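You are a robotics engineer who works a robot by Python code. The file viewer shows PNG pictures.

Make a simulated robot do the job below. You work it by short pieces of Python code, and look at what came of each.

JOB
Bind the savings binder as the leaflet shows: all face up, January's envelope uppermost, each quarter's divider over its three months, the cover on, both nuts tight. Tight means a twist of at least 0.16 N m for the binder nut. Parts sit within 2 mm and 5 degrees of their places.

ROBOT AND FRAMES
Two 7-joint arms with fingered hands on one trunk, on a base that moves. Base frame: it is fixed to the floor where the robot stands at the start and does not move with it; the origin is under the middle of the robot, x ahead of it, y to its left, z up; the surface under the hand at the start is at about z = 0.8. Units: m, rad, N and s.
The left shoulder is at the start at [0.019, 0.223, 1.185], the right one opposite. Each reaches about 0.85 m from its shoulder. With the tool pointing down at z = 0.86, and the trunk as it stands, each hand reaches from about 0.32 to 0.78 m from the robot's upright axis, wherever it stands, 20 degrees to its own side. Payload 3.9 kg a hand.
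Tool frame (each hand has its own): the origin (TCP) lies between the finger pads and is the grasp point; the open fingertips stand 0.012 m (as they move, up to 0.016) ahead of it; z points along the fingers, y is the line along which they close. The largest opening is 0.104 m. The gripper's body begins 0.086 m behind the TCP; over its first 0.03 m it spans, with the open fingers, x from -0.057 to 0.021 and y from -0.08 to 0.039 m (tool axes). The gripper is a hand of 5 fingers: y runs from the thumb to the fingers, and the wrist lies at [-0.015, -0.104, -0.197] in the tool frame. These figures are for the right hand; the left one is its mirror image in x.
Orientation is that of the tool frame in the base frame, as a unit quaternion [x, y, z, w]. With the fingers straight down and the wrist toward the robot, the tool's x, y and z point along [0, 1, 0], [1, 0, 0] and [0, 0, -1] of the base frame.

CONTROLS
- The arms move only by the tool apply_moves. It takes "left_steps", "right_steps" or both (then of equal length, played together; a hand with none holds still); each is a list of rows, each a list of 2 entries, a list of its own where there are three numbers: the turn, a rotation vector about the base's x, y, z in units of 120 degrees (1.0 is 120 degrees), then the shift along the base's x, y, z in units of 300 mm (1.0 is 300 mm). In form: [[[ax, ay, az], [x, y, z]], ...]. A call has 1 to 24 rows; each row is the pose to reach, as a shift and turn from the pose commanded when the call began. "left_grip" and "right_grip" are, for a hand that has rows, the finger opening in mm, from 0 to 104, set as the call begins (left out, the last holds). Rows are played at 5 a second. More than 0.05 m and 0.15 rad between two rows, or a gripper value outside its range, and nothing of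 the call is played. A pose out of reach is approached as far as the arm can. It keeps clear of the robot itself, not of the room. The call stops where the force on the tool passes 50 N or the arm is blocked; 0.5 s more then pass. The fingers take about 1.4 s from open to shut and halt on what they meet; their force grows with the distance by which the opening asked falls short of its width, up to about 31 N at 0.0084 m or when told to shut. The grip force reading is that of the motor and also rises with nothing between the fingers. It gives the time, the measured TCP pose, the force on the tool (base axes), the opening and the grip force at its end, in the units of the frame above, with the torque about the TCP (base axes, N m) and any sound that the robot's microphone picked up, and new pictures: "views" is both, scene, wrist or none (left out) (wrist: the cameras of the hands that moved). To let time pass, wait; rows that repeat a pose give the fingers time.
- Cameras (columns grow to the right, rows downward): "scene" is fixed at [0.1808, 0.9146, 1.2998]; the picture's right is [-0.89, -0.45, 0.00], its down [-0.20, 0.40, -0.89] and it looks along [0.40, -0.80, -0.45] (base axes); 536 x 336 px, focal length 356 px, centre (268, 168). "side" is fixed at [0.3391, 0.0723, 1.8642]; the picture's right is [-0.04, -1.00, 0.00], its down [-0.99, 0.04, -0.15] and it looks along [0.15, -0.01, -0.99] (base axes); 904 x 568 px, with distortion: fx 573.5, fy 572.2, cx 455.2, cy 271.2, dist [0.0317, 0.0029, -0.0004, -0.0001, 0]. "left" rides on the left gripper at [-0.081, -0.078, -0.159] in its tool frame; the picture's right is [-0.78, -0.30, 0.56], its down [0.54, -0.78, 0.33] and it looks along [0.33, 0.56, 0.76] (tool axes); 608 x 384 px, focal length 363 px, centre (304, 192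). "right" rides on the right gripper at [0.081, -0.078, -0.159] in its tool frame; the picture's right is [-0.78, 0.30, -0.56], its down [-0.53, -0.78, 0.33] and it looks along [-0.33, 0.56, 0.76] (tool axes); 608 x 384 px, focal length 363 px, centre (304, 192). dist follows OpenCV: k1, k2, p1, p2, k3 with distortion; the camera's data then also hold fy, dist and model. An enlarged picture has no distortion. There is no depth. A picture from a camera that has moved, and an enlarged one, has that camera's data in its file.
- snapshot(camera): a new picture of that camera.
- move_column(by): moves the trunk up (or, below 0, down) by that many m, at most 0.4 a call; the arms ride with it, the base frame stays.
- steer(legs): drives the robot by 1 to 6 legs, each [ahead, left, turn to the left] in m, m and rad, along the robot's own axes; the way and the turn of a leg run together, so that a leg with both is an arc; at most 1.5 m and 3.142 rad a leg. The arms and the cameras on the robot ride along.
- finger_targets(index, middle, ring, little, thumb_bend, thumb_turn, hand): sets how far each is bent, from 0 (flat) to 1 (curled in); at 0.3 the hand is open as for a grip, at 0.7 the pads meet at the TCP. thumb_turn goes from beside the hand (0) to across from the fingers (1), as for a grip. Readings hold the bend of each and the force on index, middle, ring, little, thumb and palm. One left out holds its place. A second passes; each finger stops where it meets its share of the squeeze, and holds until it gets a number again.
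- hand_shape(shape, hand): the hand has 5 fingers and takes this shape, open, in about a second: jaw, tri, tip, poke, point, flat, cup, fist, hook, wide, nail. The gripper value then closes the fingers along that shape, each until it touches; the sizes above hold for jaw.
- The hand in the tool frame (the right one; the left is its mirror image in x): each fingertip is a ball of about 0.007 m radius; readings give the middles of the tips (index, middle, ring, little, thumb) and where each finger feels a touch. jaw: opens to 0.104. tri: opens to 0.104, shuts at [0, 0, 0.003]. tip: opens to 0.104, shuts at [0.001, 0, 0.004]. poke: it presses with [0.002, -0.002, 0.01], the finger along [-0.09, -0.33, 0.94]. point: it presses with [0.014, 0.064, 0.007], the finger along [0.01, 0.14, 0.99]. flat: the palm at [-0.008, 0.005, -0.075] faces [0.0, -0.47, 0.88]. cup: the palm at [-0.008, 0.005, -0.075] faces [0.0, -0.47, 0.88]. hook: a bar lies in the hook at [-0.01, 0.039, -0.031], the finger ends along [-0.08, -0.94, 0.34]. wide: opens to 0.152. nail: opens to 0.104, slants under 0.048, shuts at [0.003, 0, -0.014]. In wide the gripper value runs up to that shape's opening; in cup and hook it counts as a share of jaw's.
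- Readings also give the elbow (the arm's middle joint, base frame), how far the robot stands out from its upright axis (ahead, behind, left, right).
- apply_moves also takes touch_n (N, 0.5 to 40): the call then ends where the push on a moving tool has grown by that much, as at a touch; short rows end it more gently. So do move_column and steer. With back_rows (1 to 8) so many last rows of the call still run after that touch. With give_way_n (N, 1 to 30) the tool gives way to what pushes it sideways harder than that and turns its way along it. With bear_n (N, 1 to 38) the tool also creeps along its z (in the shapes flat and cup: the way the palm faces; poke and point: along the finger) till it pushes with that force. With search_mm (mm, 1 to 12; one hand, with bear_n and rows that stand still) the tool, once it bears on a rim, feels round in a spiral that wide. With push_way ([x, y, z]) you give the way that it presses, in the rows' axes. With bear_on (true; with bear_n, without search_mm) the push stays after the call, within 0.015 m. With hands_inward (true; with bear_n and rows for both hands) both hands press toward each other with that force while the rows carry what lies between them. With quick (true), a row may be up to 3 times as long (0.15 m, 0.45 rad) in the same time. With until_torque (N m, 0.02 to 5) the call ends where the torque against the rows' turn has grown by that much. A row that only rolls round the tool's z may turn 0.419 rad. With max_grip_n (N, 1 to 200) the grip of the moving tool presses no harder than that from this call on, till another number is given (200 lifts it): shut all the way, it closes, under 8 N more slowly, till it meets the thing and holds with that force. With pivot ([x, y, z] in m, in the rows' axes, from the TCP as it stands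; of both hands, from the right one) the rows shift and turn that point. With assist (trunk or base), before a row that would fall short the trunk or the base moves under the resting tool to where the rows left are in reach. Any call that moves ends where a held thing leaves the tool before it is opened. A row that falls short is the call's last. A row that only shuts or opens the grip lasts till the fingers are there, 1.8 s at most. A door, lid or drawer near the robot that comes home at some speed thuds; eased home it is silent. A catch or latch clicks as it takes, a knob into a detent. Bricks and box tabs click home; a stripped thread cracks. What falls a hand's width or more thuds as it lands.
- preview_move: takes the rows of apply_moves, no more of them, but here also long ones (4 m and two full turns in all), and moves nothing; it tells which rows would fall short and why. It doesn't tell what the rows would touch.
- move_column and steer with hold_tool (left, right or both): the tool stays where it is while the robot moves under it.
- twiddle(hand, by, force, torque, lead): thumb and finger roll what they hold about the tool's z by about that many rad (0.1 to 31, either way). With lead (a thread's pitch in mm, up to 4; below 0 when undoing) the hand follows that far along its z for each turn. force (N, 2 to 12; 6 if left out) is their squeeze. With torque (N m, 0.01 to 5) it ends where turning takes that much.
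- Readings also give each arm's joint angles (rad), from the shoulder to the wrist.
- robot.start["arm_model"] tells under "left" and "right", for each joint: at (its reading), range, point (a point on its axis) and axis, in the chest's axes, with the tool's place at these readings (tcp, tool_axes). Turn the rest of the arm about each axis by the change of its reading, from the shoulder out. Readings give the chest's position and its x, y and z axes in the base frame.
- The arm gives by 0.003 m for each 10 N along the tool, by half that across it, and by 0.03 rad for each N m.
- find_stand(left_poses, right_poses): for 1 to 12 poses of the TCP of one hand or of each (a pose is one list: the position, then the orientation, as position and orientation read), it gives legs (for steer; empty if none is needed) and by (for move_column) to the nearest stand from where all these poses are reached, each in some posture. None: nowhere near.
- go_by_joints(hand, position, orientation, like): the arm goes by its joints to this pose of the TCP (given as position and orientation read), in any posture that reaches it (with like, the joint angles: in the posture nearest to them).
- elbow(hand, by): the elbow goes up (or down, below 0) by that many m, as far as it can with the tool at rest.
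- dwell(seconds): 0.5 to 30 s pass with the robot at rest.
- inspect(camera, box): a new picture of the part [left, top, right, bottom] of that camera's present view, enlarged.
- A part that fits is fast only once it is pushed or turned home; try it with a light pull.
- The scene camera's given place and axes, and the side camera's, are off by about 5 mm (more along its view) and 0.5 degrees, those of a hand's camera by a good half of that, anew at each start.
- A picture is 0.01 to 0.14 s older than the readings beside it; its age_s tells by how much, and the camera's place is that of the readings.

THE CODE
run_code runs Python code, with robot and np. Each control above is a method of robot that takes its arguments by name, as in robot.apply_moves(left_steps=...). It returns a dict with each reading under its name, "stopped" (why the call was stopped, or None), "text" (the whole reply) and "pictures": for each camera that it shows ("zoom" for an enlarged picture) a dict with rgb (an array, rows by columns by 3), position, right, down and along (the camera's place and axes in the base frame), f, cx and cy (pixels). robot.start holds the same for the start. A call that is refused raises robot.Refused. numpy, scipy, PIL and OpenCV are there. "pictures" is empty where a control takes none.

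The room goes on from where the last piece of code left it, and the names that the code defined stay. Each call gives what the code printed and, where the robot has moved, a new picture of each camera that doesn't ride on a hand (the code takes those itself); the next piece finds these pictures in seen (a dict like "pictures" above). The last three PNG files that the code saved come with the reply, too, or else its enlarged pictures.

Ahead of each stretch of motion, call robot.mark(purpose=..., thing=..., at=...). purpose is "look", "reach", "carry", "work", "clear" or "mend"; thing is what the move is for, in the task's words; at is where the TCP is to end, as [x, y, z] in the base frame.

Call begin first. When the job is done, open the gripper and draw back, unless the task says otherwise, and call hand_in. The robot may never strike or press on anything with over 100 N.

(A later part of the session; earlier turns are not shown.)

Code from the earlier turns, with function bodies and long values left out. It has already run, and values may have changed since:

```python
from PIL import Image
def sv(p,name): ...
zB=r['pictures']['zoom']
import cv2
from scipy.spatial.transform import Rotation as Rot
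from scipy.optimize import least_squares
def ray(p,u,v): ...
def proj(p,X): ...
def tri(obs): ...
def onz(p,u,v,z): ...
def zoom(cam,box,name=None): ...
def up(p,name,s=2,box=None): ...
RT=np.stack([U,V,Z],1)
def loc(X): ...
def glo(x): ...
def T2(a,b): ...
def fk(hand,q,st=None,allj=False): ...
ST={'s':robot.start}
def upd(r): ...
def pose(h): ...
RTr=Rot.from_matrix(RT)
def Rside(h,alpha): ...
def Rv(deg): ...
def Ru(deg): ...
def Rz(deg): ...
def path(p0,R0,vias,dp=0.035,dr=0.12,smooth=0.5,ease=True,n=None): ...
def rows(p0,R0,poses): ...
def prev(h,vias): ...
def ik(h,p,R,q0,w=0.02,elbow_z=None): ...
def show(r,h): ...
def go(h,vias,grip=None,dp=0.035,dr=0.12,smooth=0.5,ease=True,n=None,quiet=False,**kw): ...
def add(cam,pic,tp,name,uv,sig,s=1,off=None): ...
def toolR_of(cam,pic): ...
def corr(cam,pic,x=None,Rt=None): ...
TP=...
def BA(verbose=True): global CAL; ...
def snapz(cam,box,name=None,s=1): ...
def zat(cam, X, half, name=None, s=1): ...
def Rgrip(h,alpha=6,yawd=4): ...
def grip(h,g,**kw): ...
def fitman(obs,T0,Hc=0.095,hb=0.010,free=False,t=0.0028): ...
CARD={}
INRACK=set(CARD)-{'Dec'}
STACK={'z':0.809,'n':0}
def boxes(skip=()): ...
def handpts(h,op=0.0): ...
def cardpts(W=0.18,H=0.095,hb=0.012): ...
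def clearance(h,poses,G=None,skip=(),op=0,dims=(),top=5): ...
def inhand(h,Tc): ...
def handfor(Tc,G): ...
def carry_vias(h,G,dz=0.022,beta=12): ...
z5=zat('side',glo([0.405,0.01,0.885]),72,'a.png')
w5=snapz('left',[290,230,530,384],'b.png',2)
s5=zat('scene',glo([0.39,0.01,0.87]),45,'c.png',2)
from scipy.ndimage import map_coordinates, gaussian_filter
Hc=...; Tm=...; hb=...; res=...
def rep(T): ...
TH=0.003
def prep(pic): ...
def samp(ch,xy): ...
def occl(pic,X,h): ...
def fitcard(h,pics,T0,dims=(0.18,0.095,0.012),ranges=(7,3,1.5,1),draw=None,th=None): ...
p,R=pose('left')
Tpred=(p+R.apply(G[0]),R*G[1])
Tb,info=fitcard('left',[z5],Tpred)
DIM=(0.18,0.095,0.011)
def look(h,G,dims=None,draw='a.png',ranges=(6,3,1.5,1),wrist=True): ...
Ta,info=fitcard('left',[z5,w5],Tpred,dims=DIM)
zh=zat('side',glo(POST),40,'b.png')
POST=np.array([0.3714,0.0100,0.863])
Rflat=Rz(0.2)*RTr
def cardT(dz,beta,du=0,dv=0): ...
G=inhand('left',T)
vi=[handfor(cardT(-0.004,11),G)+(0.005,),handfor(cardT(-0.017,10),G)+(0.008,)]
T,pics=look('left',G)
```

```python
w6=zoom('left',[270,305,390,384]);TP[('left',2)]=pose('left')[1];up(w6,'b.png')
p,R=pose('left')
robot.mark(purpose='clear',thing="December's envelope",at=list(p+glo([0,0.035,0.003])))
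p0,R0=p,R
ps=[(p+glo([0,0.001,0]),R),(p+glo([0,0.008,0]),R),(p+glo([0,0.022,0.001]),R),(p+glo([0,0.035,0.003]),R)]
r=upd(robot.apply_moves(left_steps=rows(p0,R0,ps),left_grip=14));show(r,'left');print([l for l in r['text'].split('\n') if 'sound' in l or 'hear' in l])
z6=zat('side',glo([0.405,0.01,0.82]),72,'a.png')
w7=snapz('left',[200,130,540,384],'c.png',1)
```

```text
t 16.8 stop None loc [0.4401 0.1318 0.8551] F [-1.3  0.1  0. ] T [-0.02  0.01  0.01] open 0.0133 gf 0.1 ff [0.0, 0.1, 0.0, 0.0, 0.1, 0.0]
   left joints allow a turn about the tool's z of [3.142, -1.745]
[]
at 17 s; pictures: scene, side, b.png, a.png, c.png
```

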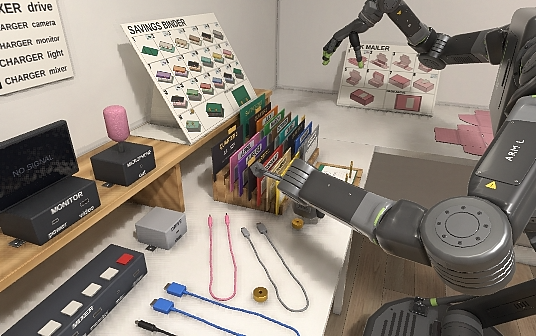

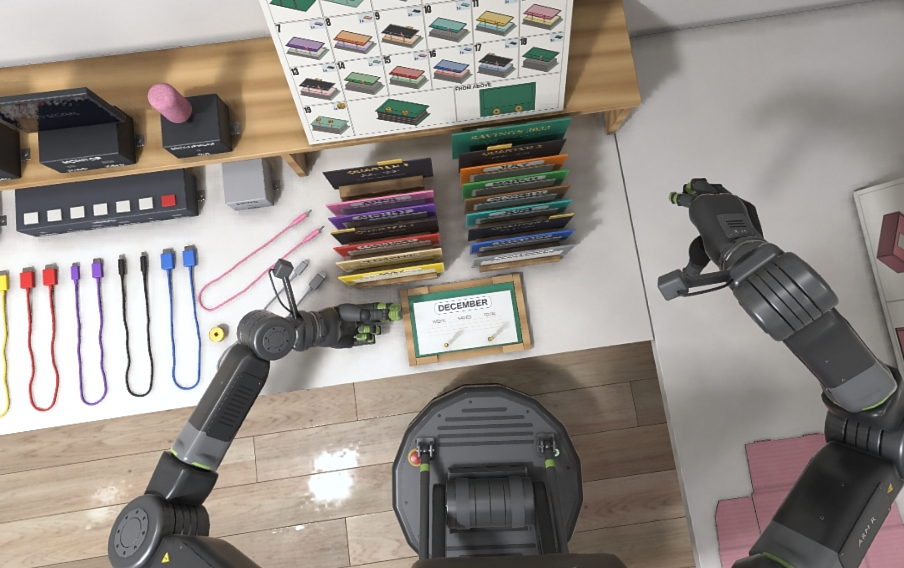

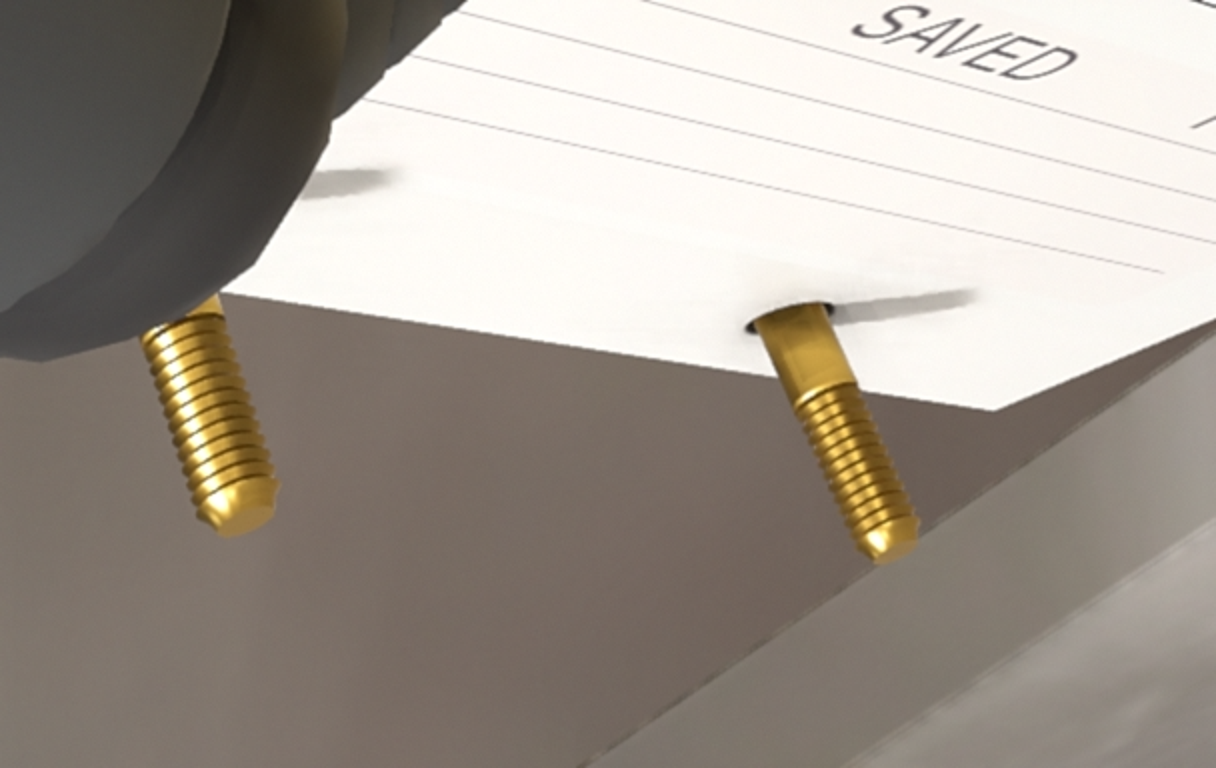

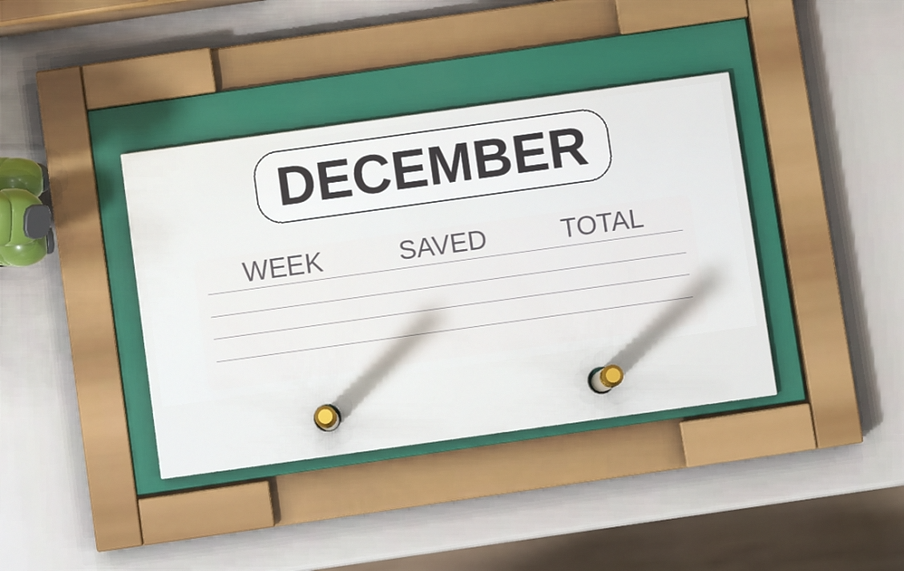

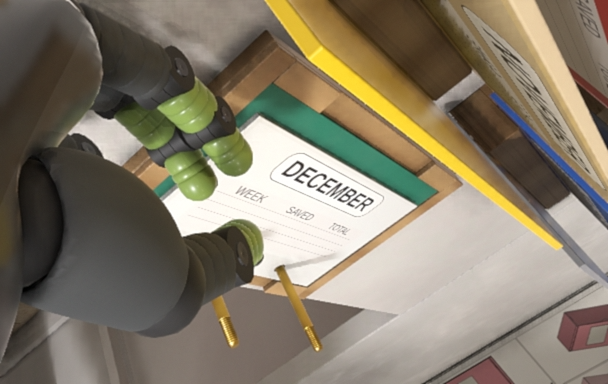

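```python
add('left',w6,2,'postL',(245,519),12,2);add('left',w6,2,'postR',(893,552),9,2)
print('postL by wrist',[ (loc(tri([(corr('left',w6,Rt=TP[('left',2)]),a/2,b/2),(corr('side',zB),*c)])[0])) for (a,b),c in (((245,519),(341,416)),((893,552),(579,382)))])
def meas(h):
    s=ST['s'];return np.array(s[h+'_position']),Rot.from_quat(s[h+'_orientation'])
CMD={h:meas(h) for h in('left','right')}
CMD['left']=(CMD['left'][0]-glo([0.0007,0.0005,-0.0015]),CMD['left'][1])
def pose(h): return CMD[h]
def after(r,h,target,k=0.2):
    pm,Rm=meas(h)
    if r['stopped'] or np.linalg.norm(pm-target[0])>0.007:
        CMD[h]=(pm,Rm);print('   !! pose reset',r['stopped'],(loc(pm-target[0])*1e3).round(1));return
    CMD[h]=(target[0]+k*(pm-target[0]),Rot.from_rotvec((Rm*target[1].inv()).as_rotvec()*k)*target[1])
SEENK=set(robot.start)|{'left_touch','right_touch','left_mean force','right_mean force',"left joints allow a turn about the tool's z of","right joints allow a turn about the tool's z of"}
def show(r,h,tg=None):
    pm,Rm=meas(h)
    s='t %.1f %s loc %s F %s open %.4f ff %s'%(r['time_s'],r['stopped'] or '',loc(pm),loc(r[h+'_force']).round(1),r[h+'_opening'],r[h+'_finger forces'])
    if tg is not None: s+=' err %s %.2fdeg'%((loc(pm-tg[0])*1e3).round(1),np.degrees((Rm*tg[1].inv()).magnitude()))
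    print(s,'elb z %.2f'%r[h+'_elbow'][2],*['| %s %s'%(k,r[k]) for k in r if k not in SEENK])
def play(h,ps,grip=None,k=0.2,**kw):
    p0,R0=pose(h);a={h+'_steps':rows(p0,R0,ps)}
    if grip is not None:a[h+'_grip']=grip
    r=upd(robot.apply_moves(**a,**kw));show(r,h,ps[-1]);after(r,h,ps[-1],k);return r
def plan(h,vias,**kw):
    ps=path(*pose(h),vias,**kw)
    if len(ps)>24: ps=path(*pose(h),vias,**dict(kw,n=24))
    return ps
def grip(h,g,**kw): return play(h,[pose(h)],g,k=0,**kw)
def snapz(cam,box,name=None,s=1):
    p=zoom(cam,box)
    if cam in('left','right'):
        p['toolR']=meas(cam)[1];p['position']=np.array(p['position'])+0.7*(CMD[cam][0]-meas(cam)[0])
    q=corr(cam,p)
    if name: up(q,name,s)
    return q
def findcorner(n,draw='c.png'):
    c=CARD[n];h=c['h'];s=1 if h=='left' else -1;ve=c['vL'] if s>0 else c['vR']
    pic=zat('side',glo([c['u'],ve-s*0.015,c['top']]),40);ch=prep(pic)
    tab=n in('Q1','Q4');segs=[]
    vv=np.linspace(0.036,0.06,24) if tab else np.linspace(0.002,0.045,24)
    for du in(0.0015,-0.0015): segs.append((np.stack([c['u']+du+0*vv,ve-s*vv,c['top']+0*vv],1),np.array([1.,0,0]),1 if du>0 else 0.6))
    zz=np.linspace(0.0,0.022,24);segs.append((np.stack([c['u']+(0.0015 if s<0 else -0.0015)+0*zz,ve+0*zz,c['top']-zz],1),np.array([0,1.,0]),1))
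    uu=np.linspace(-0.001,0.001,8);segs.append((np.stack([c['u']+uu,ve+0*uu,c['top']+(0.008 if tab else 0)+0*uu],1),np.array([0,1.,0]),0.7))
    gr=np.arange(-0.007,0.0071,0.0002);best=None;S=np.zeros((len(gr),len(gr)))
    D=np.stack(list(np.meshgrid(gr,gr,indexing='ij'))+[S],-1)[:,:,None,:]
    for P,nn,w in segs:
        a=samp(ch,proj(pic,(P+D+nn*0.0003)@RT.T));b=samp(ch,proj(pic,(P+D-nn*0.0003)@RT.T))
        S=S+w*np.sqrt(np.linalg.norm((a-b).mean(2),axis=-1)+1)
    i,j=np.unravel_index(S.argmax(),S.shape);du,dv=gr[i],gr[j]
    if draw:
        im=np.ascontiguousarray(np.asarray(pic['rgb']).astype(np.uint8))
        for P,nn,w in segs:
            for xy in proj(pic,(P[::4]+[du,dv,0])@RT.T): cv2.circle(im,tuple(int(round(a)) for a in xy),2,(255,0,255),-1)
        Image.fromarray(im[130:440,200:700]).save(draw)
    print(n,'corner off mm',round(du*1e3,1),round(dv*1e3,1))
    return np.array([c['u']+du,ve+dv,c['top']])
STACK.update(z=0.812,n=1)
cn=findcorner('Nov','a.png');findcorner('Q3','b.png');findcorner('Oct','c.png')
def grasp_pose(n,cn,alpha=6,yawd=4,ins=0.0042,down=0.015):
    h=CARD[n]['h'];s=1 if h=='left' else -1
    return glo(cn+[-0.0004,-s*ins,-down]),Rgrip(h,alpha,yawd)
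def reach_vias(n,gp,out=0.024):
    h=CARD[n]['h'];s=1 if h=='left' else -1;p,R=pose(h);l=loc(p);g=loc(gp[0]);rv=(gp[1]*R.inv()).as_rotvec()
    pre=g+[0,s*out,0]
    v1=(glo([l[0]+0.004,l[1]*0.35+pre[1]*0.65+s*0.015,max(l[2]+0.025,l[2]*0.5+pre[2]*0.5+0.01)]),Rot.from_rotvec(rv*0.3)*R)
    v2=(glo([l[0]*0.35+pre[0]*0.65,pre[1]+s*0.028,pre[2]+0.006]),Rot.from_rotvec(rv*0.75)*R)
    return [v1,v2,(glo(pre),gp[1],0.025)]
gp=grasp_pose('Nov',cn);ps=plan('left',reach_vias('Nov',gp),smooth=0.8)
print(len(ps),clearance('left',[pose('left')]+ps,op=0.012,top=7))
```

```text
postL by wrist [array([0.3707, 0.0505, 0.8658]), array([ 0.371 , -0.0298,  0.8659])]
Nov corner off mm 0.6 -0.2
Q3 corner off mm -0.2 -4.2
Oct corner off mm 1.0 -0.2
13 [('hand', 'nut1', np.float64(9.7), 'row', 0.0, 'pt', 8), ('hand', 'May', np.float64(11.1), 'row', 12.75, 'pt', 15), ('hand', 'Feb', np.float64(11.5), 'row', 12.75, 'pt', 0), ('hand', 'Nov', np.float64(11.7), 'row', 12.75, 'pt', 15), ('hand', 'table', np.float64(15.2), 'row', 0.0, 'pt', 7), ('hand', 'frame', np.float64(23.7), 'row', 0.0, 'pt', 6), ('hand', 'rackL', np.float64(24.7), 'row', 1.75, 'pt', 2)]
at 17 s; pictures: a.png, b.png, c.png
```

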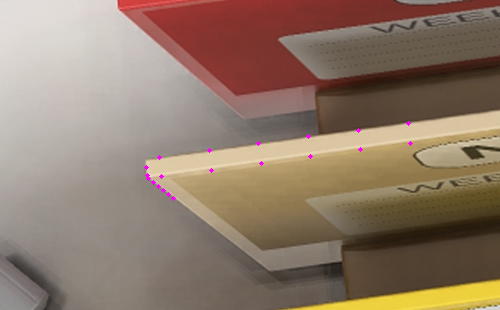

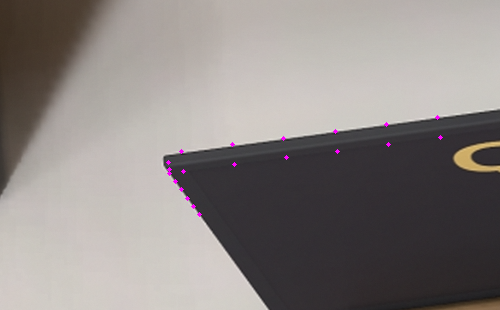

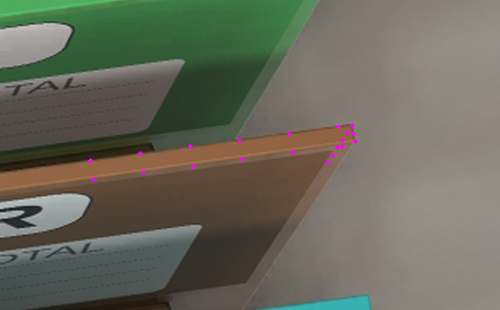

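```python
POST[2]=0.864;TH=0.0026
NAME=dict(Jan="January's envelope",Feb="February's envelope",Mar="March's envelope",Apr="April's envelope",May="May's envelope",Jun="June's envelope",Jul="July's envelope",Aug="August's envelope",Sep="September's envelope",Oct="October's envelope",Nov="November's envelope",Dec="December's envelope",Q1='quarter 1 divider',Q2='quarter 2 divider',Q3='quarter 3 divider',Q4='quarter 4 divider',Cover='cover')
def insert(n,gp):
    h=CARD[n]['h'];p,R=pose(h)
    ps=[(p*(1-a)+gp[0]*a,gp[1]) for a in(0.3,0.62,0.86,1.0)]
    return play(h,ps)
robot.mark(purpose='reach',thing=NAME['Nov'],at=list(gp[0]))
r=play('left',ps,grip=7.5)
r=insert('Nov',gp)
zat('side',gp[0],40,'a.png')
r=grip('left',0);print(r['left_touch'])
zat('side',gp[0],40,'b.png');
```

```text
t 20.0  loc [0.5323 0.2351 0.8937] F [ 0.9  0.2 -0.6] open 0.0062 ff [0.0, 0.0, 0.1, 0.1, 0.1, 0.0] err [ 0.5 -0.7  1. ] 0.37deg elb z 0.93
t 21.2  loc [0.5319 0.212  0.8942] F [0.8 0.1 0.4] open 0.0062 ff [0.0, 0.4, 0.1, 0.0, 0.1, 0.1] err [0.2 0.2 1.5] 0.53deg elb z 0.93
t 22.6  loc [0.5319 0.2121 0.894 ] F [ 0.3 -0.9  0.4] open 0.0000 ff [15.2, 13.3, 0.1, 0.0, 28.7, 0.1] err [0.1 0.3 1. ] 0.34deg elb z 0.93
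[[-0.0098, 0.0015, 0.0044], [0.0084, 0.0016, 0.0033], None, None, [0.0003, -0.0005, 0.0023]]
at 23 s; pictures: scene, side, a.png, b.png
```

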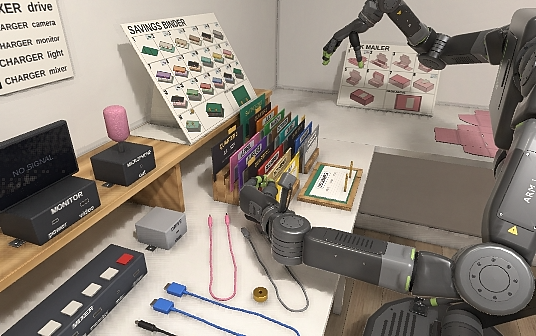

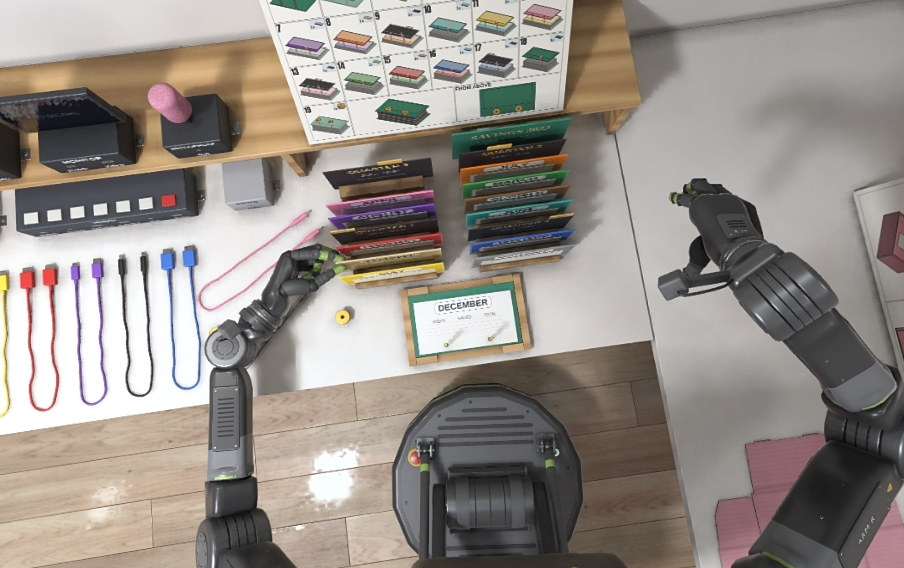

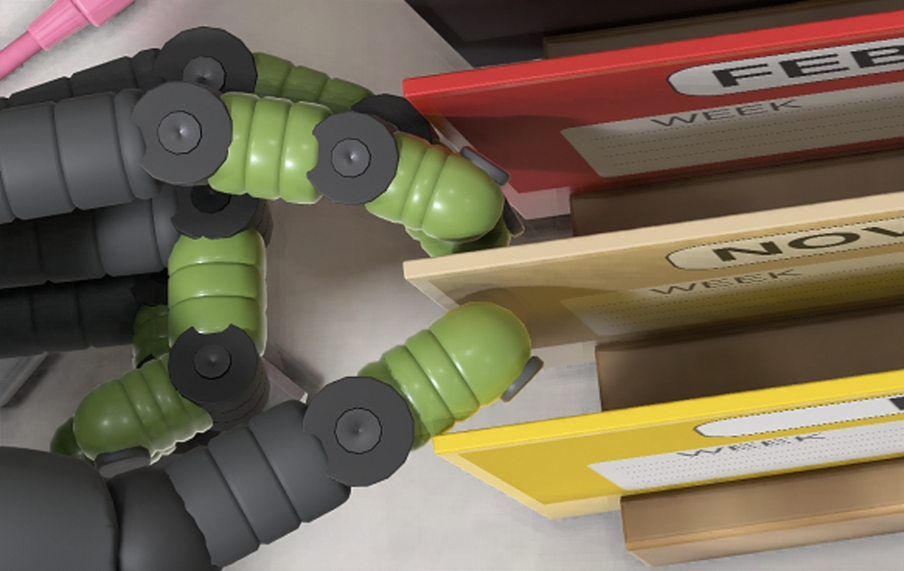

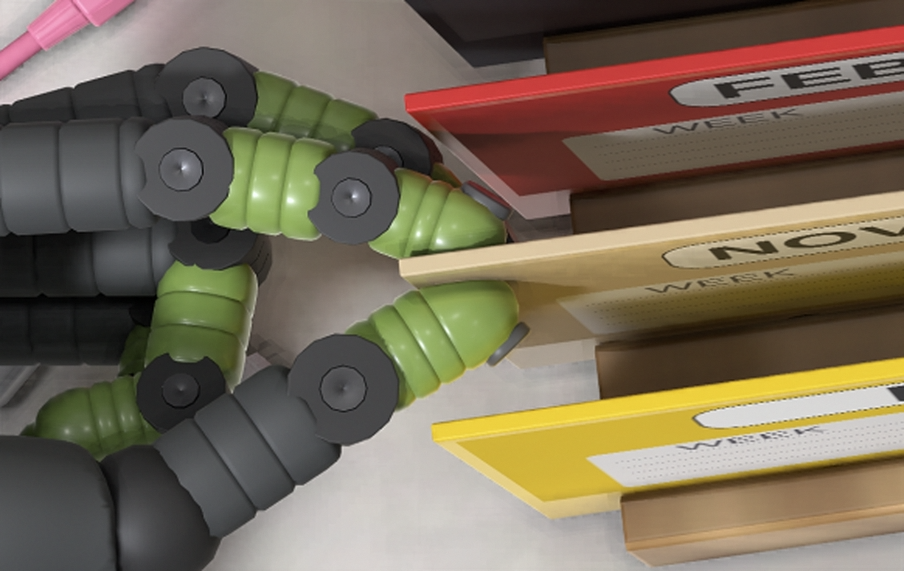

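```python
GH={'left':G}
def carry_plan(n,G,dz=0.015,beta=12,lift=0.108,dims=None):
    h=CARD[n]['h'];p,R=pose(h);pe,Re=handfor(cardT(dz,beta),G);l=loc(p);le=loc(pe);rv=(Re*R.inv()).as_rotvec()
    zt=l[2]+lift;s=1 if h=='left' else -1
    vi=[(p+[0,0,0.03],R,0.018),(p+[0,0,lift],R,0.035)]
    far=l[0]-le[0]
    a=0.55
    vi.append((glo([l[0]*(1-a)+le[0]*a,l[1]*0.55+le[1]*0.45,max(zt-0.025,0.985)]),Rot.from_rotvec(rv*0.6)*R))
    vi.append((glo([le[0],le[1],le[2]+0.04]),Rot.from_rotvec(rv*0.98)*R))
    vi.append((pe,Re,0.022))
    ps=plan(h,vi,smooth=0.55)
    c1=clearance(h,[pose(h)]+ps,G,skip=(n,'rackL','rackR'),dims=dims or DIM,top=4);c2=clearance(h,ps[3:],G,skip=(n,),dims=dims or DIM,top=3)
    print(len(ps),[(a,b,float(c),e) for a,b,c,d,e,f,g in c1],[(a,b,float(c),e) for a,b,c,d,e,f,g in c2])
    return ps,min(c2[0][2],min(c[2] for c in c1 if c[0]=='card') if any(c[0]=='card' for c in c1) else 99)
ps,cl=carry_plan('Nov',GH['left'])
assert cl>4
robot.mark(purpose='carry',thing=NAME['Nov'],at=list(handfor(cardT(-0.015,10),G)[0]))
r=play('left',ps);INRACK.discard('Nov')
T,pics=look('left',GH['left'])
```

```text
19 [('hand', 'Feb', -1.8, 0.0), ('hand', 'May', 5.1, 0.0), ('card', 'table', 12.3, 0.0), ('card', 'postR', 12.9, 18.75)] [('card', 'postR', 12.9, 14.75), ('card', 'postL', 13.0, 14.75), ('card', 'May', 17.0, 1.5)]
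t 26.9  loc [0.4343 0.0941 0.888 ] F [0.  0.2 0.4] open 0.0000 ff [14.9, 13.8, 0.0, 0.0, 28.6, 0.0] err [-1.9 -1.2 -0.7] 0.12deg elb z 1.03
mid-post mm [-3.6 -0.8 13.3]  holeL [-3.2 -0.8 13. ] holeR [-4.1 -0.8 13.6] yaw -0.55 beta 9.99 roll -0.42 n [21, 12] holes 2 med [0.38, 0.13] >2px 0
at 27 s; pictures: scene, side, a.png
```

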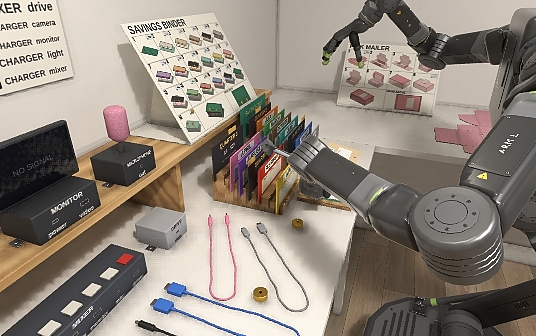

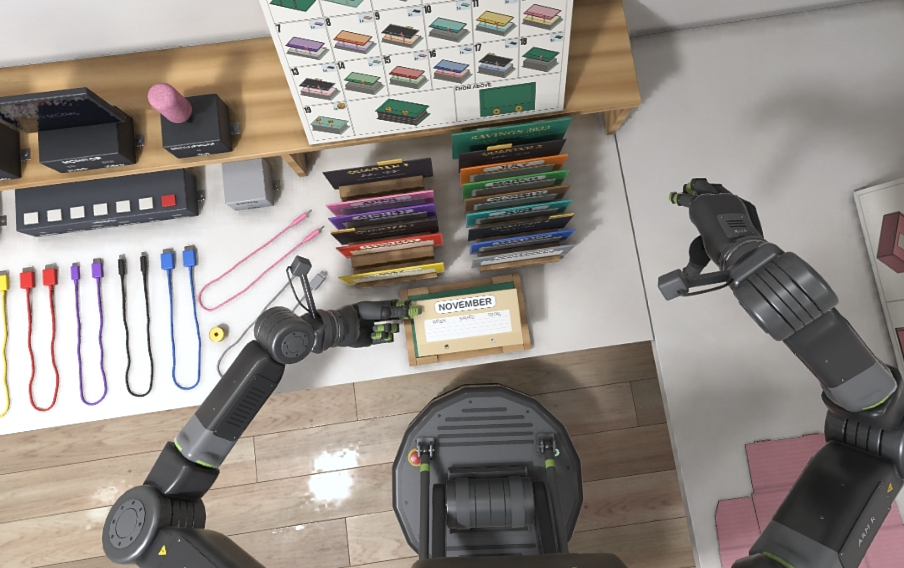

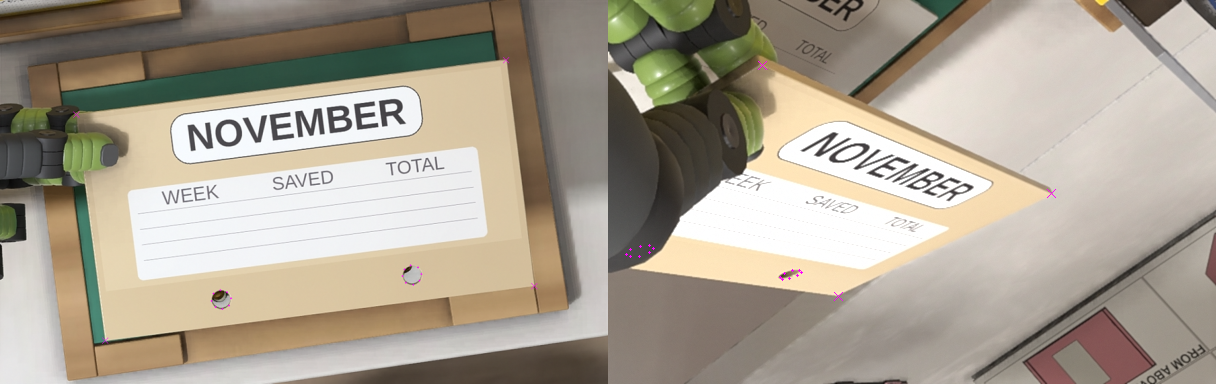

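```python
def holeerr(T,beta):
    Tt=cardT(0,beta);return max(np.linalg.norm((T[0]+T[1].apply([0,b,0])-Tt[0]-Tt[1].apply([0,b,0]))[:2]) for b in(0.04,-0.04))
def zmin_tcp(): return max(0.8545,STACK['z']+0.034)
def down_target(G,beta=10):
    dz=-0.02
    z=handfor(cardT(dz,beta),G)[0][2]
    return dz+max(0,zmin_tcp()-z)
h='left';G=inhand(h,T);GH[h]=G
r=play(h,[handfor(cardT(0.010,11),G),handfor(cardT(0.0065,11),G)],k=0)
T,pics=look(h,G,draw=None);e=holeerr(T,11);print('hole err',e)
if e<0.0011:
    G=inhand(h,T);dz=down_target(G)
    r=play(h,[handfor(cardT(a,b),G) for a,b in((0.002,11),(-0.003,11),(dz*0.6,10.5),(dz,10))],k=0,touch_n=6)
    T,pics=look(h,G)
```

```text
t 27.7  loc [0.4377 0.0967 0.8838] F [-0.4 -1.1  0.3] open 0.0000 ff [15.4, 13.8, 0.0, 0.0, 29.0, 0.0] err [-0.  -0.   0.3] 0.18deg elb z 1.03
mid-post mm [ 1.6 -0.8  6.9]  holeL [ 0.8 -0.8  7.1] holeR [ 2.3 -0.8  6.7] yaw 1.05 beta 12.78 roll 0.28 n [21, 13] holes 2 med [0.38, 0.69] >2px 4
hole err 0.0025916788863859647
at 28 s; pictures: scene, side, 075_zoom.png, 076_zoom.png
```

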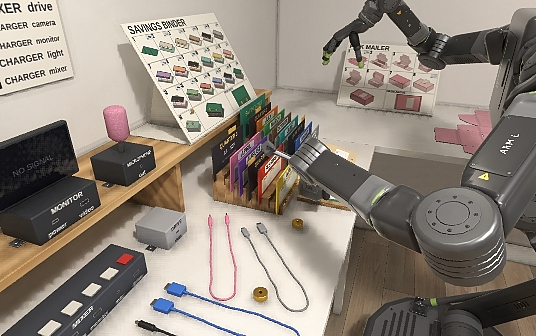

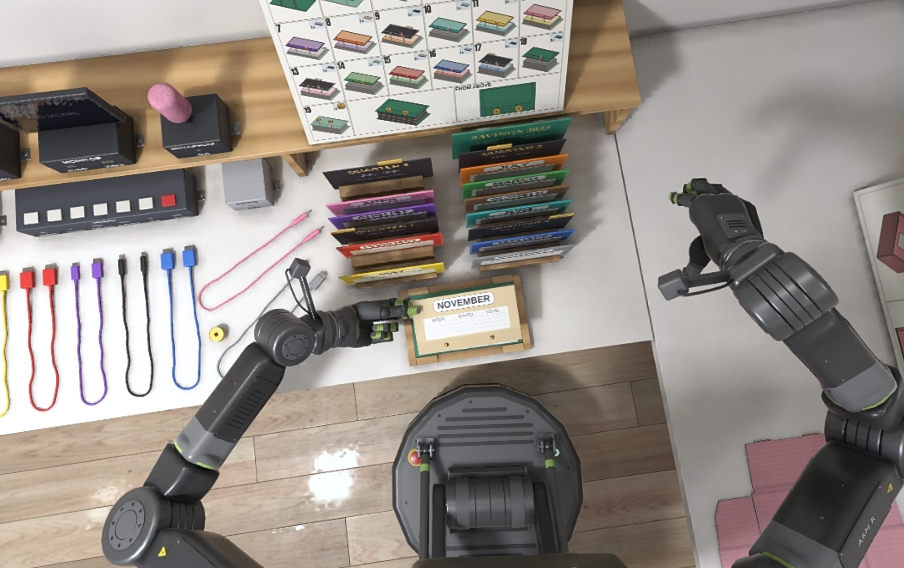

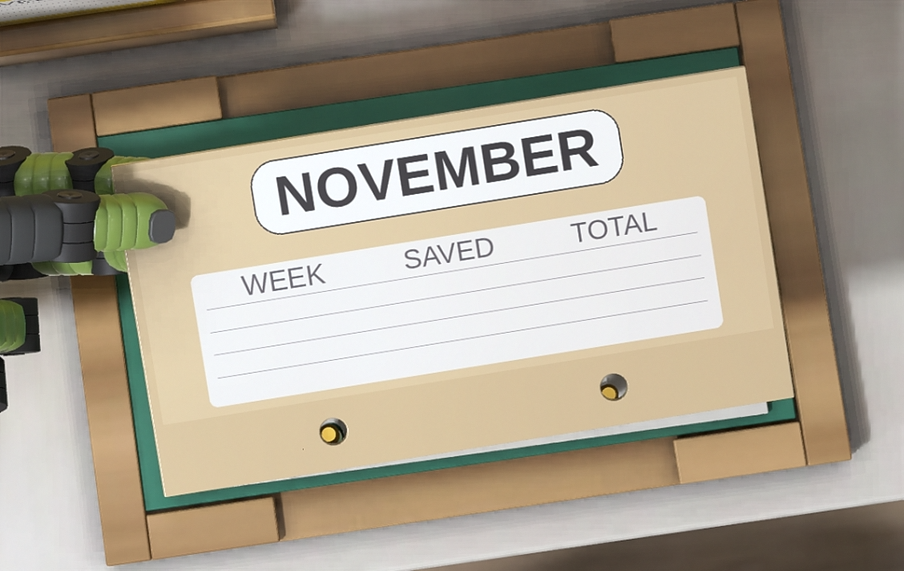

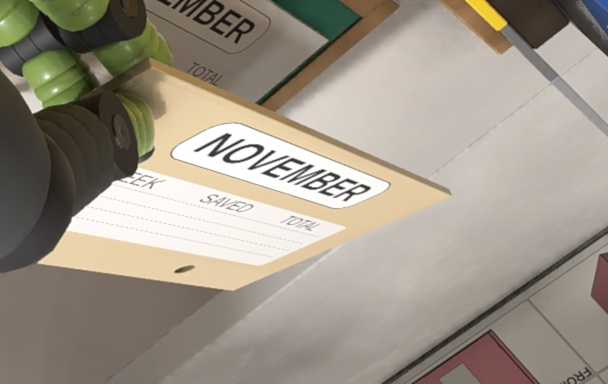

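```python
print(r['left_fingertips'],r['left_touch'])
G=inhand(h,T);GH[h]=G
r=play(h,[handfor(cardT(0.005,12),G)],k=0)
print(r['left_fingertips'],r['left_touch'])
T,pics=look(h,G);e=holeerr(T,12);print('hole err',e)
if e<0.0012:
    G=inhand(h,T);dz=down_target(G)
    r=play(h,[handfor(cardT(a,b),G) for a,b in((0.001,12),(-0.004,11.5),(dz*0.6,10.5),(dz,10))],k=0,touch_n=6)
    T,pics=look(h,G)
```

```text
[[-0.0098, 0.0048, 0.0037], [0.0089, 0.0059, 0.0049], [0.0251, -0.004, -0.0659], [0.0377, -0.0047, -0.0694], [0.0003, -0.0059, 0.002]] [[-0.0102, 0.0009, 0.0039], [0.0092, 0.0021, 0.0031], None, None, [0.0002, -0.0012, 0.0027]]
t 28.3  loc [0.4377 0.0962 0.881 ] F [-0.2  0.1 -0.8] open 0.0000 ff [15.4, 13.8, 0.1, 0.0, 29.0, 0.0] err [ 0.2 -0.3  0.8] 0.32deg elb z 1.03
[[-0.0098, 0.0048, 0.0037], [0.0089, 0.0059, 0.0049], [0.0251, -0.004, -0.0659], [0.0377, -0.0047, -0.0694], [0.0003, -0.0059, 0.002]] [[-0.0097, 0.0013, 0.0034], [0.0092, 0.0024, 0.0029], None, None, [0.0002, -0.0004, 0.0029]]
mid-post mm [-0.4  0.1  6.7]  holeL [-0.6  0.1  7.3] holeR [-0.2  0.1  6.1] yaw 0.09 beta 12.01 roll 0.88 n [22, 13] holes 2 med [0.34, 1.42] >2px 4
hole err 0.00018568800245279062
t 29.8  loc [0.4381 0.0947 0.854 ] F [0.3 0.1 0.2] open 0.0000 ff [18.2, 11.7, 0.0, 0.1, 30.8, 0.1] err [ 0.1 -1.7 -0.5] 0.14deg elb z 1.01
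mid-post mm [-1.2 -0.2 -1.1]  holeL [-1.4 -0.4 -5. ] holeR [-1.1 -0.1  2.8] yaw 0.50 beta 3.30 roll -5.66 n [21, 14] holes 2 med [0.21, 0.7] >2px 5
at 30 s; pictures: scene, side, a.png
```

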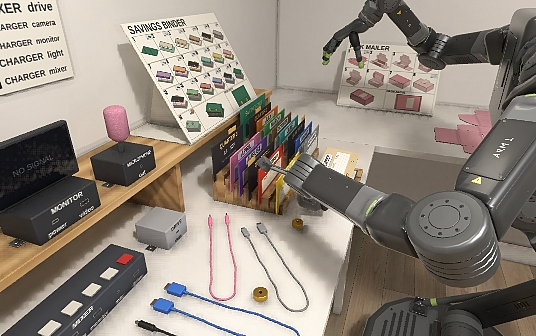

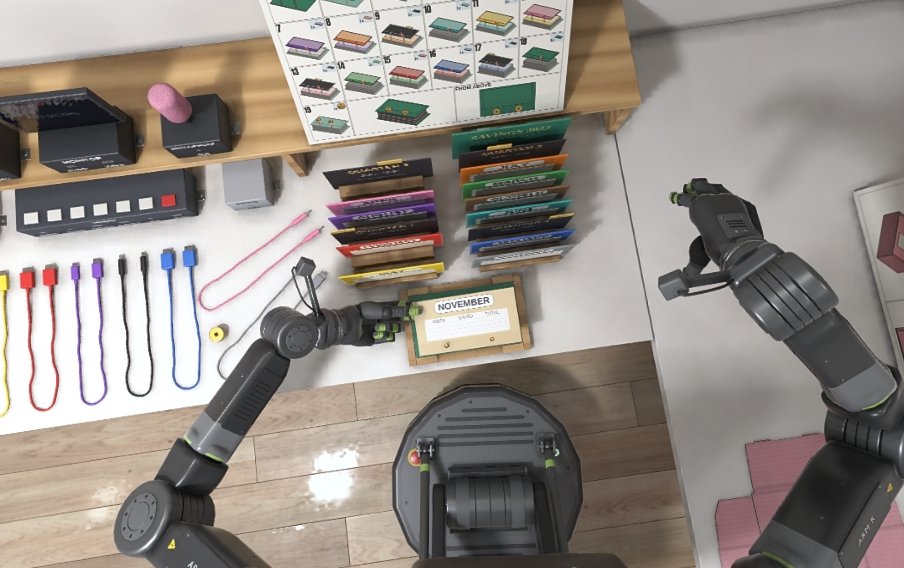

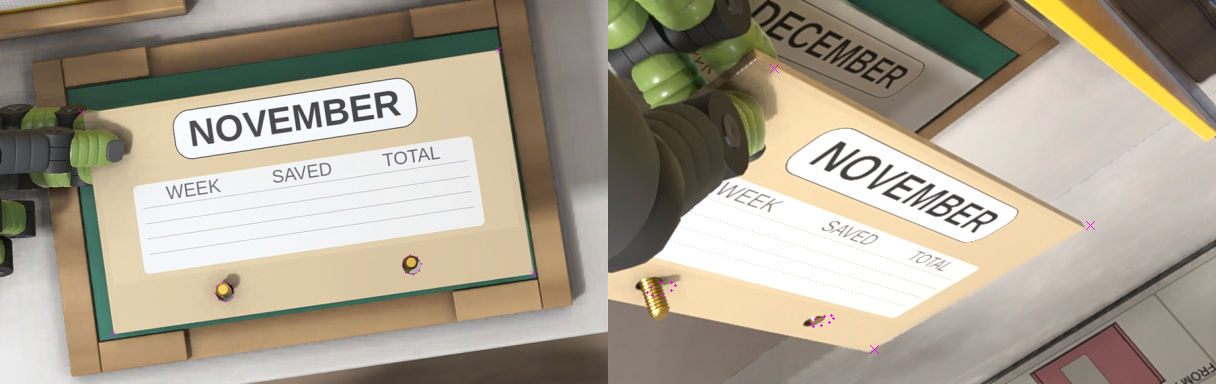

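```python
zh=zat('side',glo(POST),40,'a.png')
wh=snapz('left',[270,305,400,384],'b.png',1)
print(r['left_fingertips'],r['left_touch'],r['left_torque'])
```

```text
[[-0.0096, 0.0063, 0.004], [0.0092, 0.0046, 0.0029], [0.0251, -0.004, -0.0659], [0.0377, -0.0047, -0.0694], [-0.0016, -0.0061, 0.0017]] [[-0.0095, 0.0021, 0.0029], [0.0086, 0.001, 0.0037], None, None, [0.0002, -0.0014, 0.0029]] [-0.03, 0.09, 0.01]
at 30 s; pictures: a.png, b.png
```

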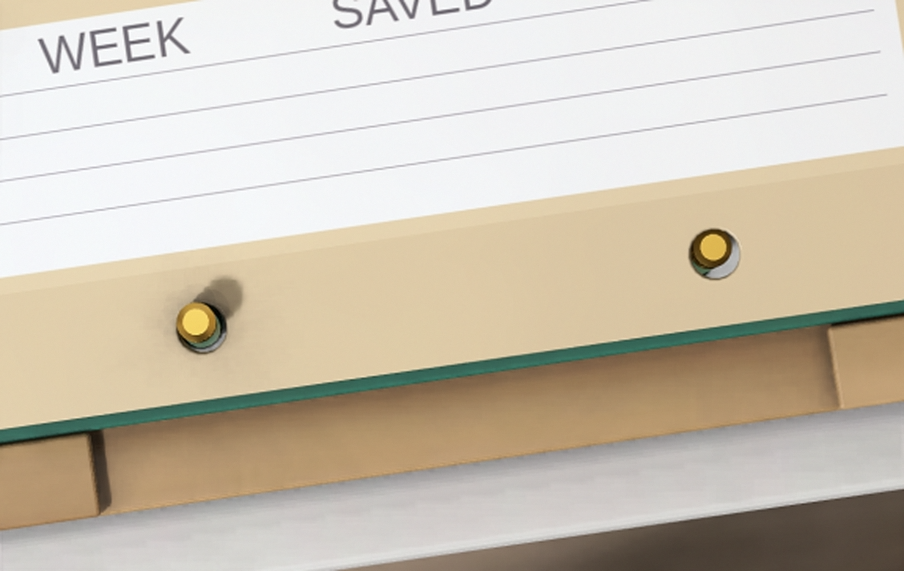

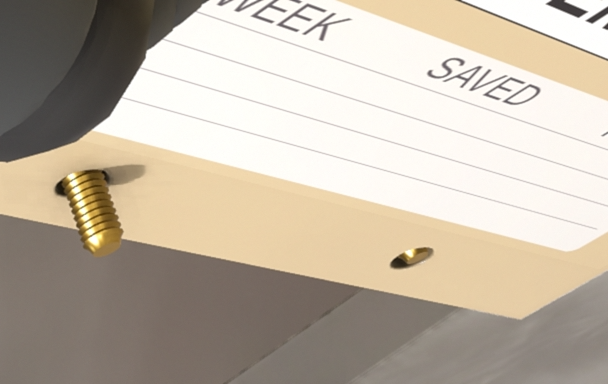

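```python
robot.mark(purpose='mend',thing=NAME['Nov'],at=list(pose(h)[0]+glo([0.0013,0.0005,0])))
p,R=pose(h)
r=play(h,[(p+glo([0.0013,0.0005,0]),R)],k=0)
print(r['left_fingertips'],r['left_torque'])
T,pics=look(h,G,ranges=(9,4,2,1))
```

```text
t 30.3  loc [0.4394 0.0951 0.8528] F [-0.2 -1.  -0.7] open 0.0000 ff [16.0, 13.9, 0.0, 0.1, 29.9, 0.0] err [ 0.1 -1.9 -1.7] 0.11deg elb z 1.02
[[-0.0096, 0.0063, 0.004], [0.0087, 0.0057, 0.0032], [0.0251, -0.004, -0.0659], [0.0377, -0.0047, -0.0694], [0.0003, -0.007, 0.0021]] [-0.02, 0.02, -0.06]
mid-post mm [-0.6  0.1 -9.4]  holeL [ -0.4   0.1 -11.3] holeR [-0.7  0.2 -7.5] yaw 0.13 beta 6.59 roll -2.74 n [21, 14] holes 2 med [0.28, 0.55] >2px 0
at 30 s; pictures: scene, side, a.png
```

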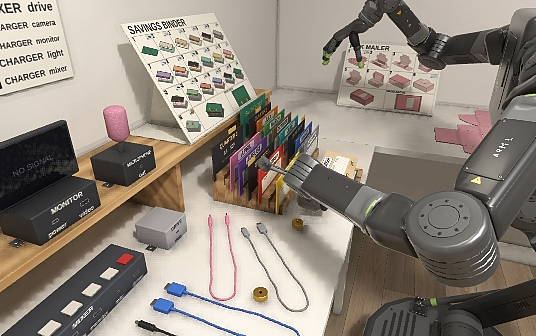

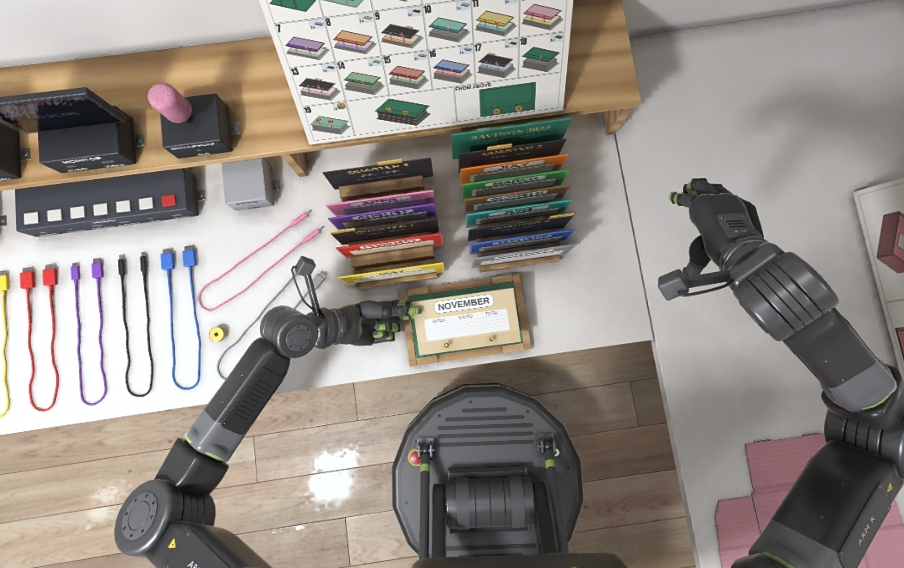

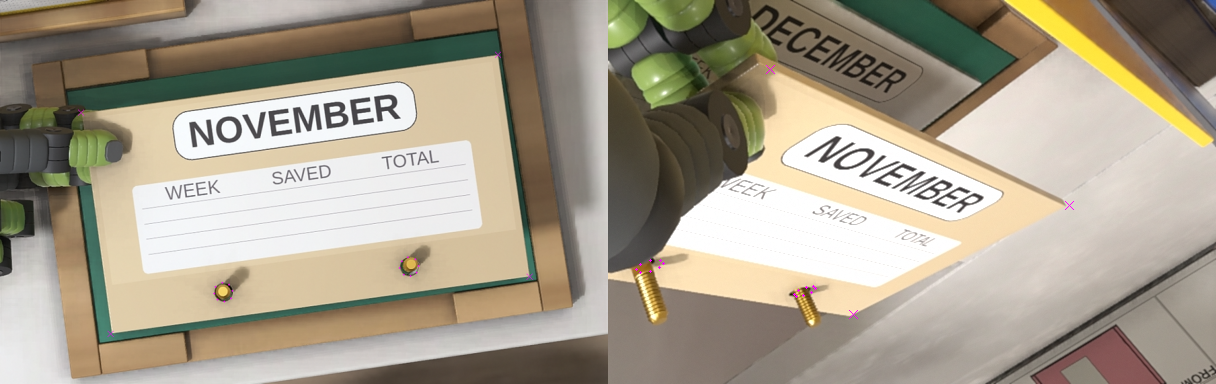

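```python
def release_rows(h):
    p,R=pose(h);s=1 if h=='left' else -1
    return [(p+glo([0,s*0.001,0]),R),(p+glo([0,s*0.008,0]),R),(p+glo([0,s*0.024,0.001]),R)]
def reach_from(start,n,gp,out=0.024):
    h=CARD[n]['h'];old=CMD[h];CMD[h]=start
    vi=reach_vias(n,gp,out);ps=path(*start,vi,smooth=0.8);CMD[h]=old
    return ps
def stackfit(dims=None,draw='a.png'):
    dims=dims or DIM
    Tp=(glo([POST[0],POST[1],STACK['z']]),Rflat)
    zs=zat('side',Tp[0]+Tp[1].apply([0.04,0,0]),74)
    T,info=fitcard('left',[zs],Tp,dims=dims,draw=draw,ranges=(3,2,1))
    print('stack',rep(T),info,'top z %.4f'%T[0][2]);return T
GP={}
def release_go(n,nxt,**kw):
    h=CARD[n]['h'];rr=release_rows(h)
    robot.mark(purpose='clear',thing=NAME[n],at=list(rr[-1][0]))
    r=play(h,rr,grip=13,k=0)
    STACK['n']+=1;STACK['z']=0.809+0.0026*STACK['n']
    return r
def reach(n,cn=None,out=0.024,**kw):
    h=CARD[n]['h']
    if cn is None: cn=findcorner(n,None)
    gp=grasp_pose(n,cn,**kw);GP[n]=gp
    ps=plan(h,reach_vias(n,gp,out),smooth=0.8)
    c=clearance(h,[pose(h)]+ps,op=0.01,top=3);print(len(ps),[(a,b,float(c_),e) for a,b,c_,d,e,f,g in c])
    assert c[0][2]>2
    robot.mark(purpose='reach',thing=NAME[n],at=list(gp[0]))
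    return play(h,ps,grip=7.5)
STACK.update(n=1)
release_go('Nov','Aug')
reach('Aug')
stackfit()
sS=zat('scene',glo([0.40,0.01,0.83]),45,'b.png',1)
```

```text
t 31.4  loc [0.4378 0.1207 0.8544] F [ 0.2  0.6 -0.1] open 0.0116 ff [0.1, 0.0, 0.0, 0.0, 0.1, 0.1] err [-1.5 -0.3 -1.1] 0.20deg elb z 1.02
Aug corner off mm 0.6 -0.0
13 [('hand', 'May', 8.2, 6.0), ('hand', 'nut1', 10.7, 0.25), ('hand', 'Aug', 11.4, 12.75)]
t 34.6  loc [0.6031 0.2337 0.917 ] F [-0.3  0.4  1. ] open 0.0061 ff [0.0, 0.0, 0.0, 0.1, 0.0, 0.0] err [-0.8 -2.3 -0.2] 0.21deg elb z 0.95
stack mid-post mm [  0.1   1.  -45.9]  holeL [  0.2   1.  -45.3] holeR [  0.1   1.  -46.5] yaw -0.07 beta 2.58 roll 0.86 n [24] holes 2 med [0.48] >2px 0 top z 0.8181
at 35 s; pictures: scene, side, a.png, b.png
```

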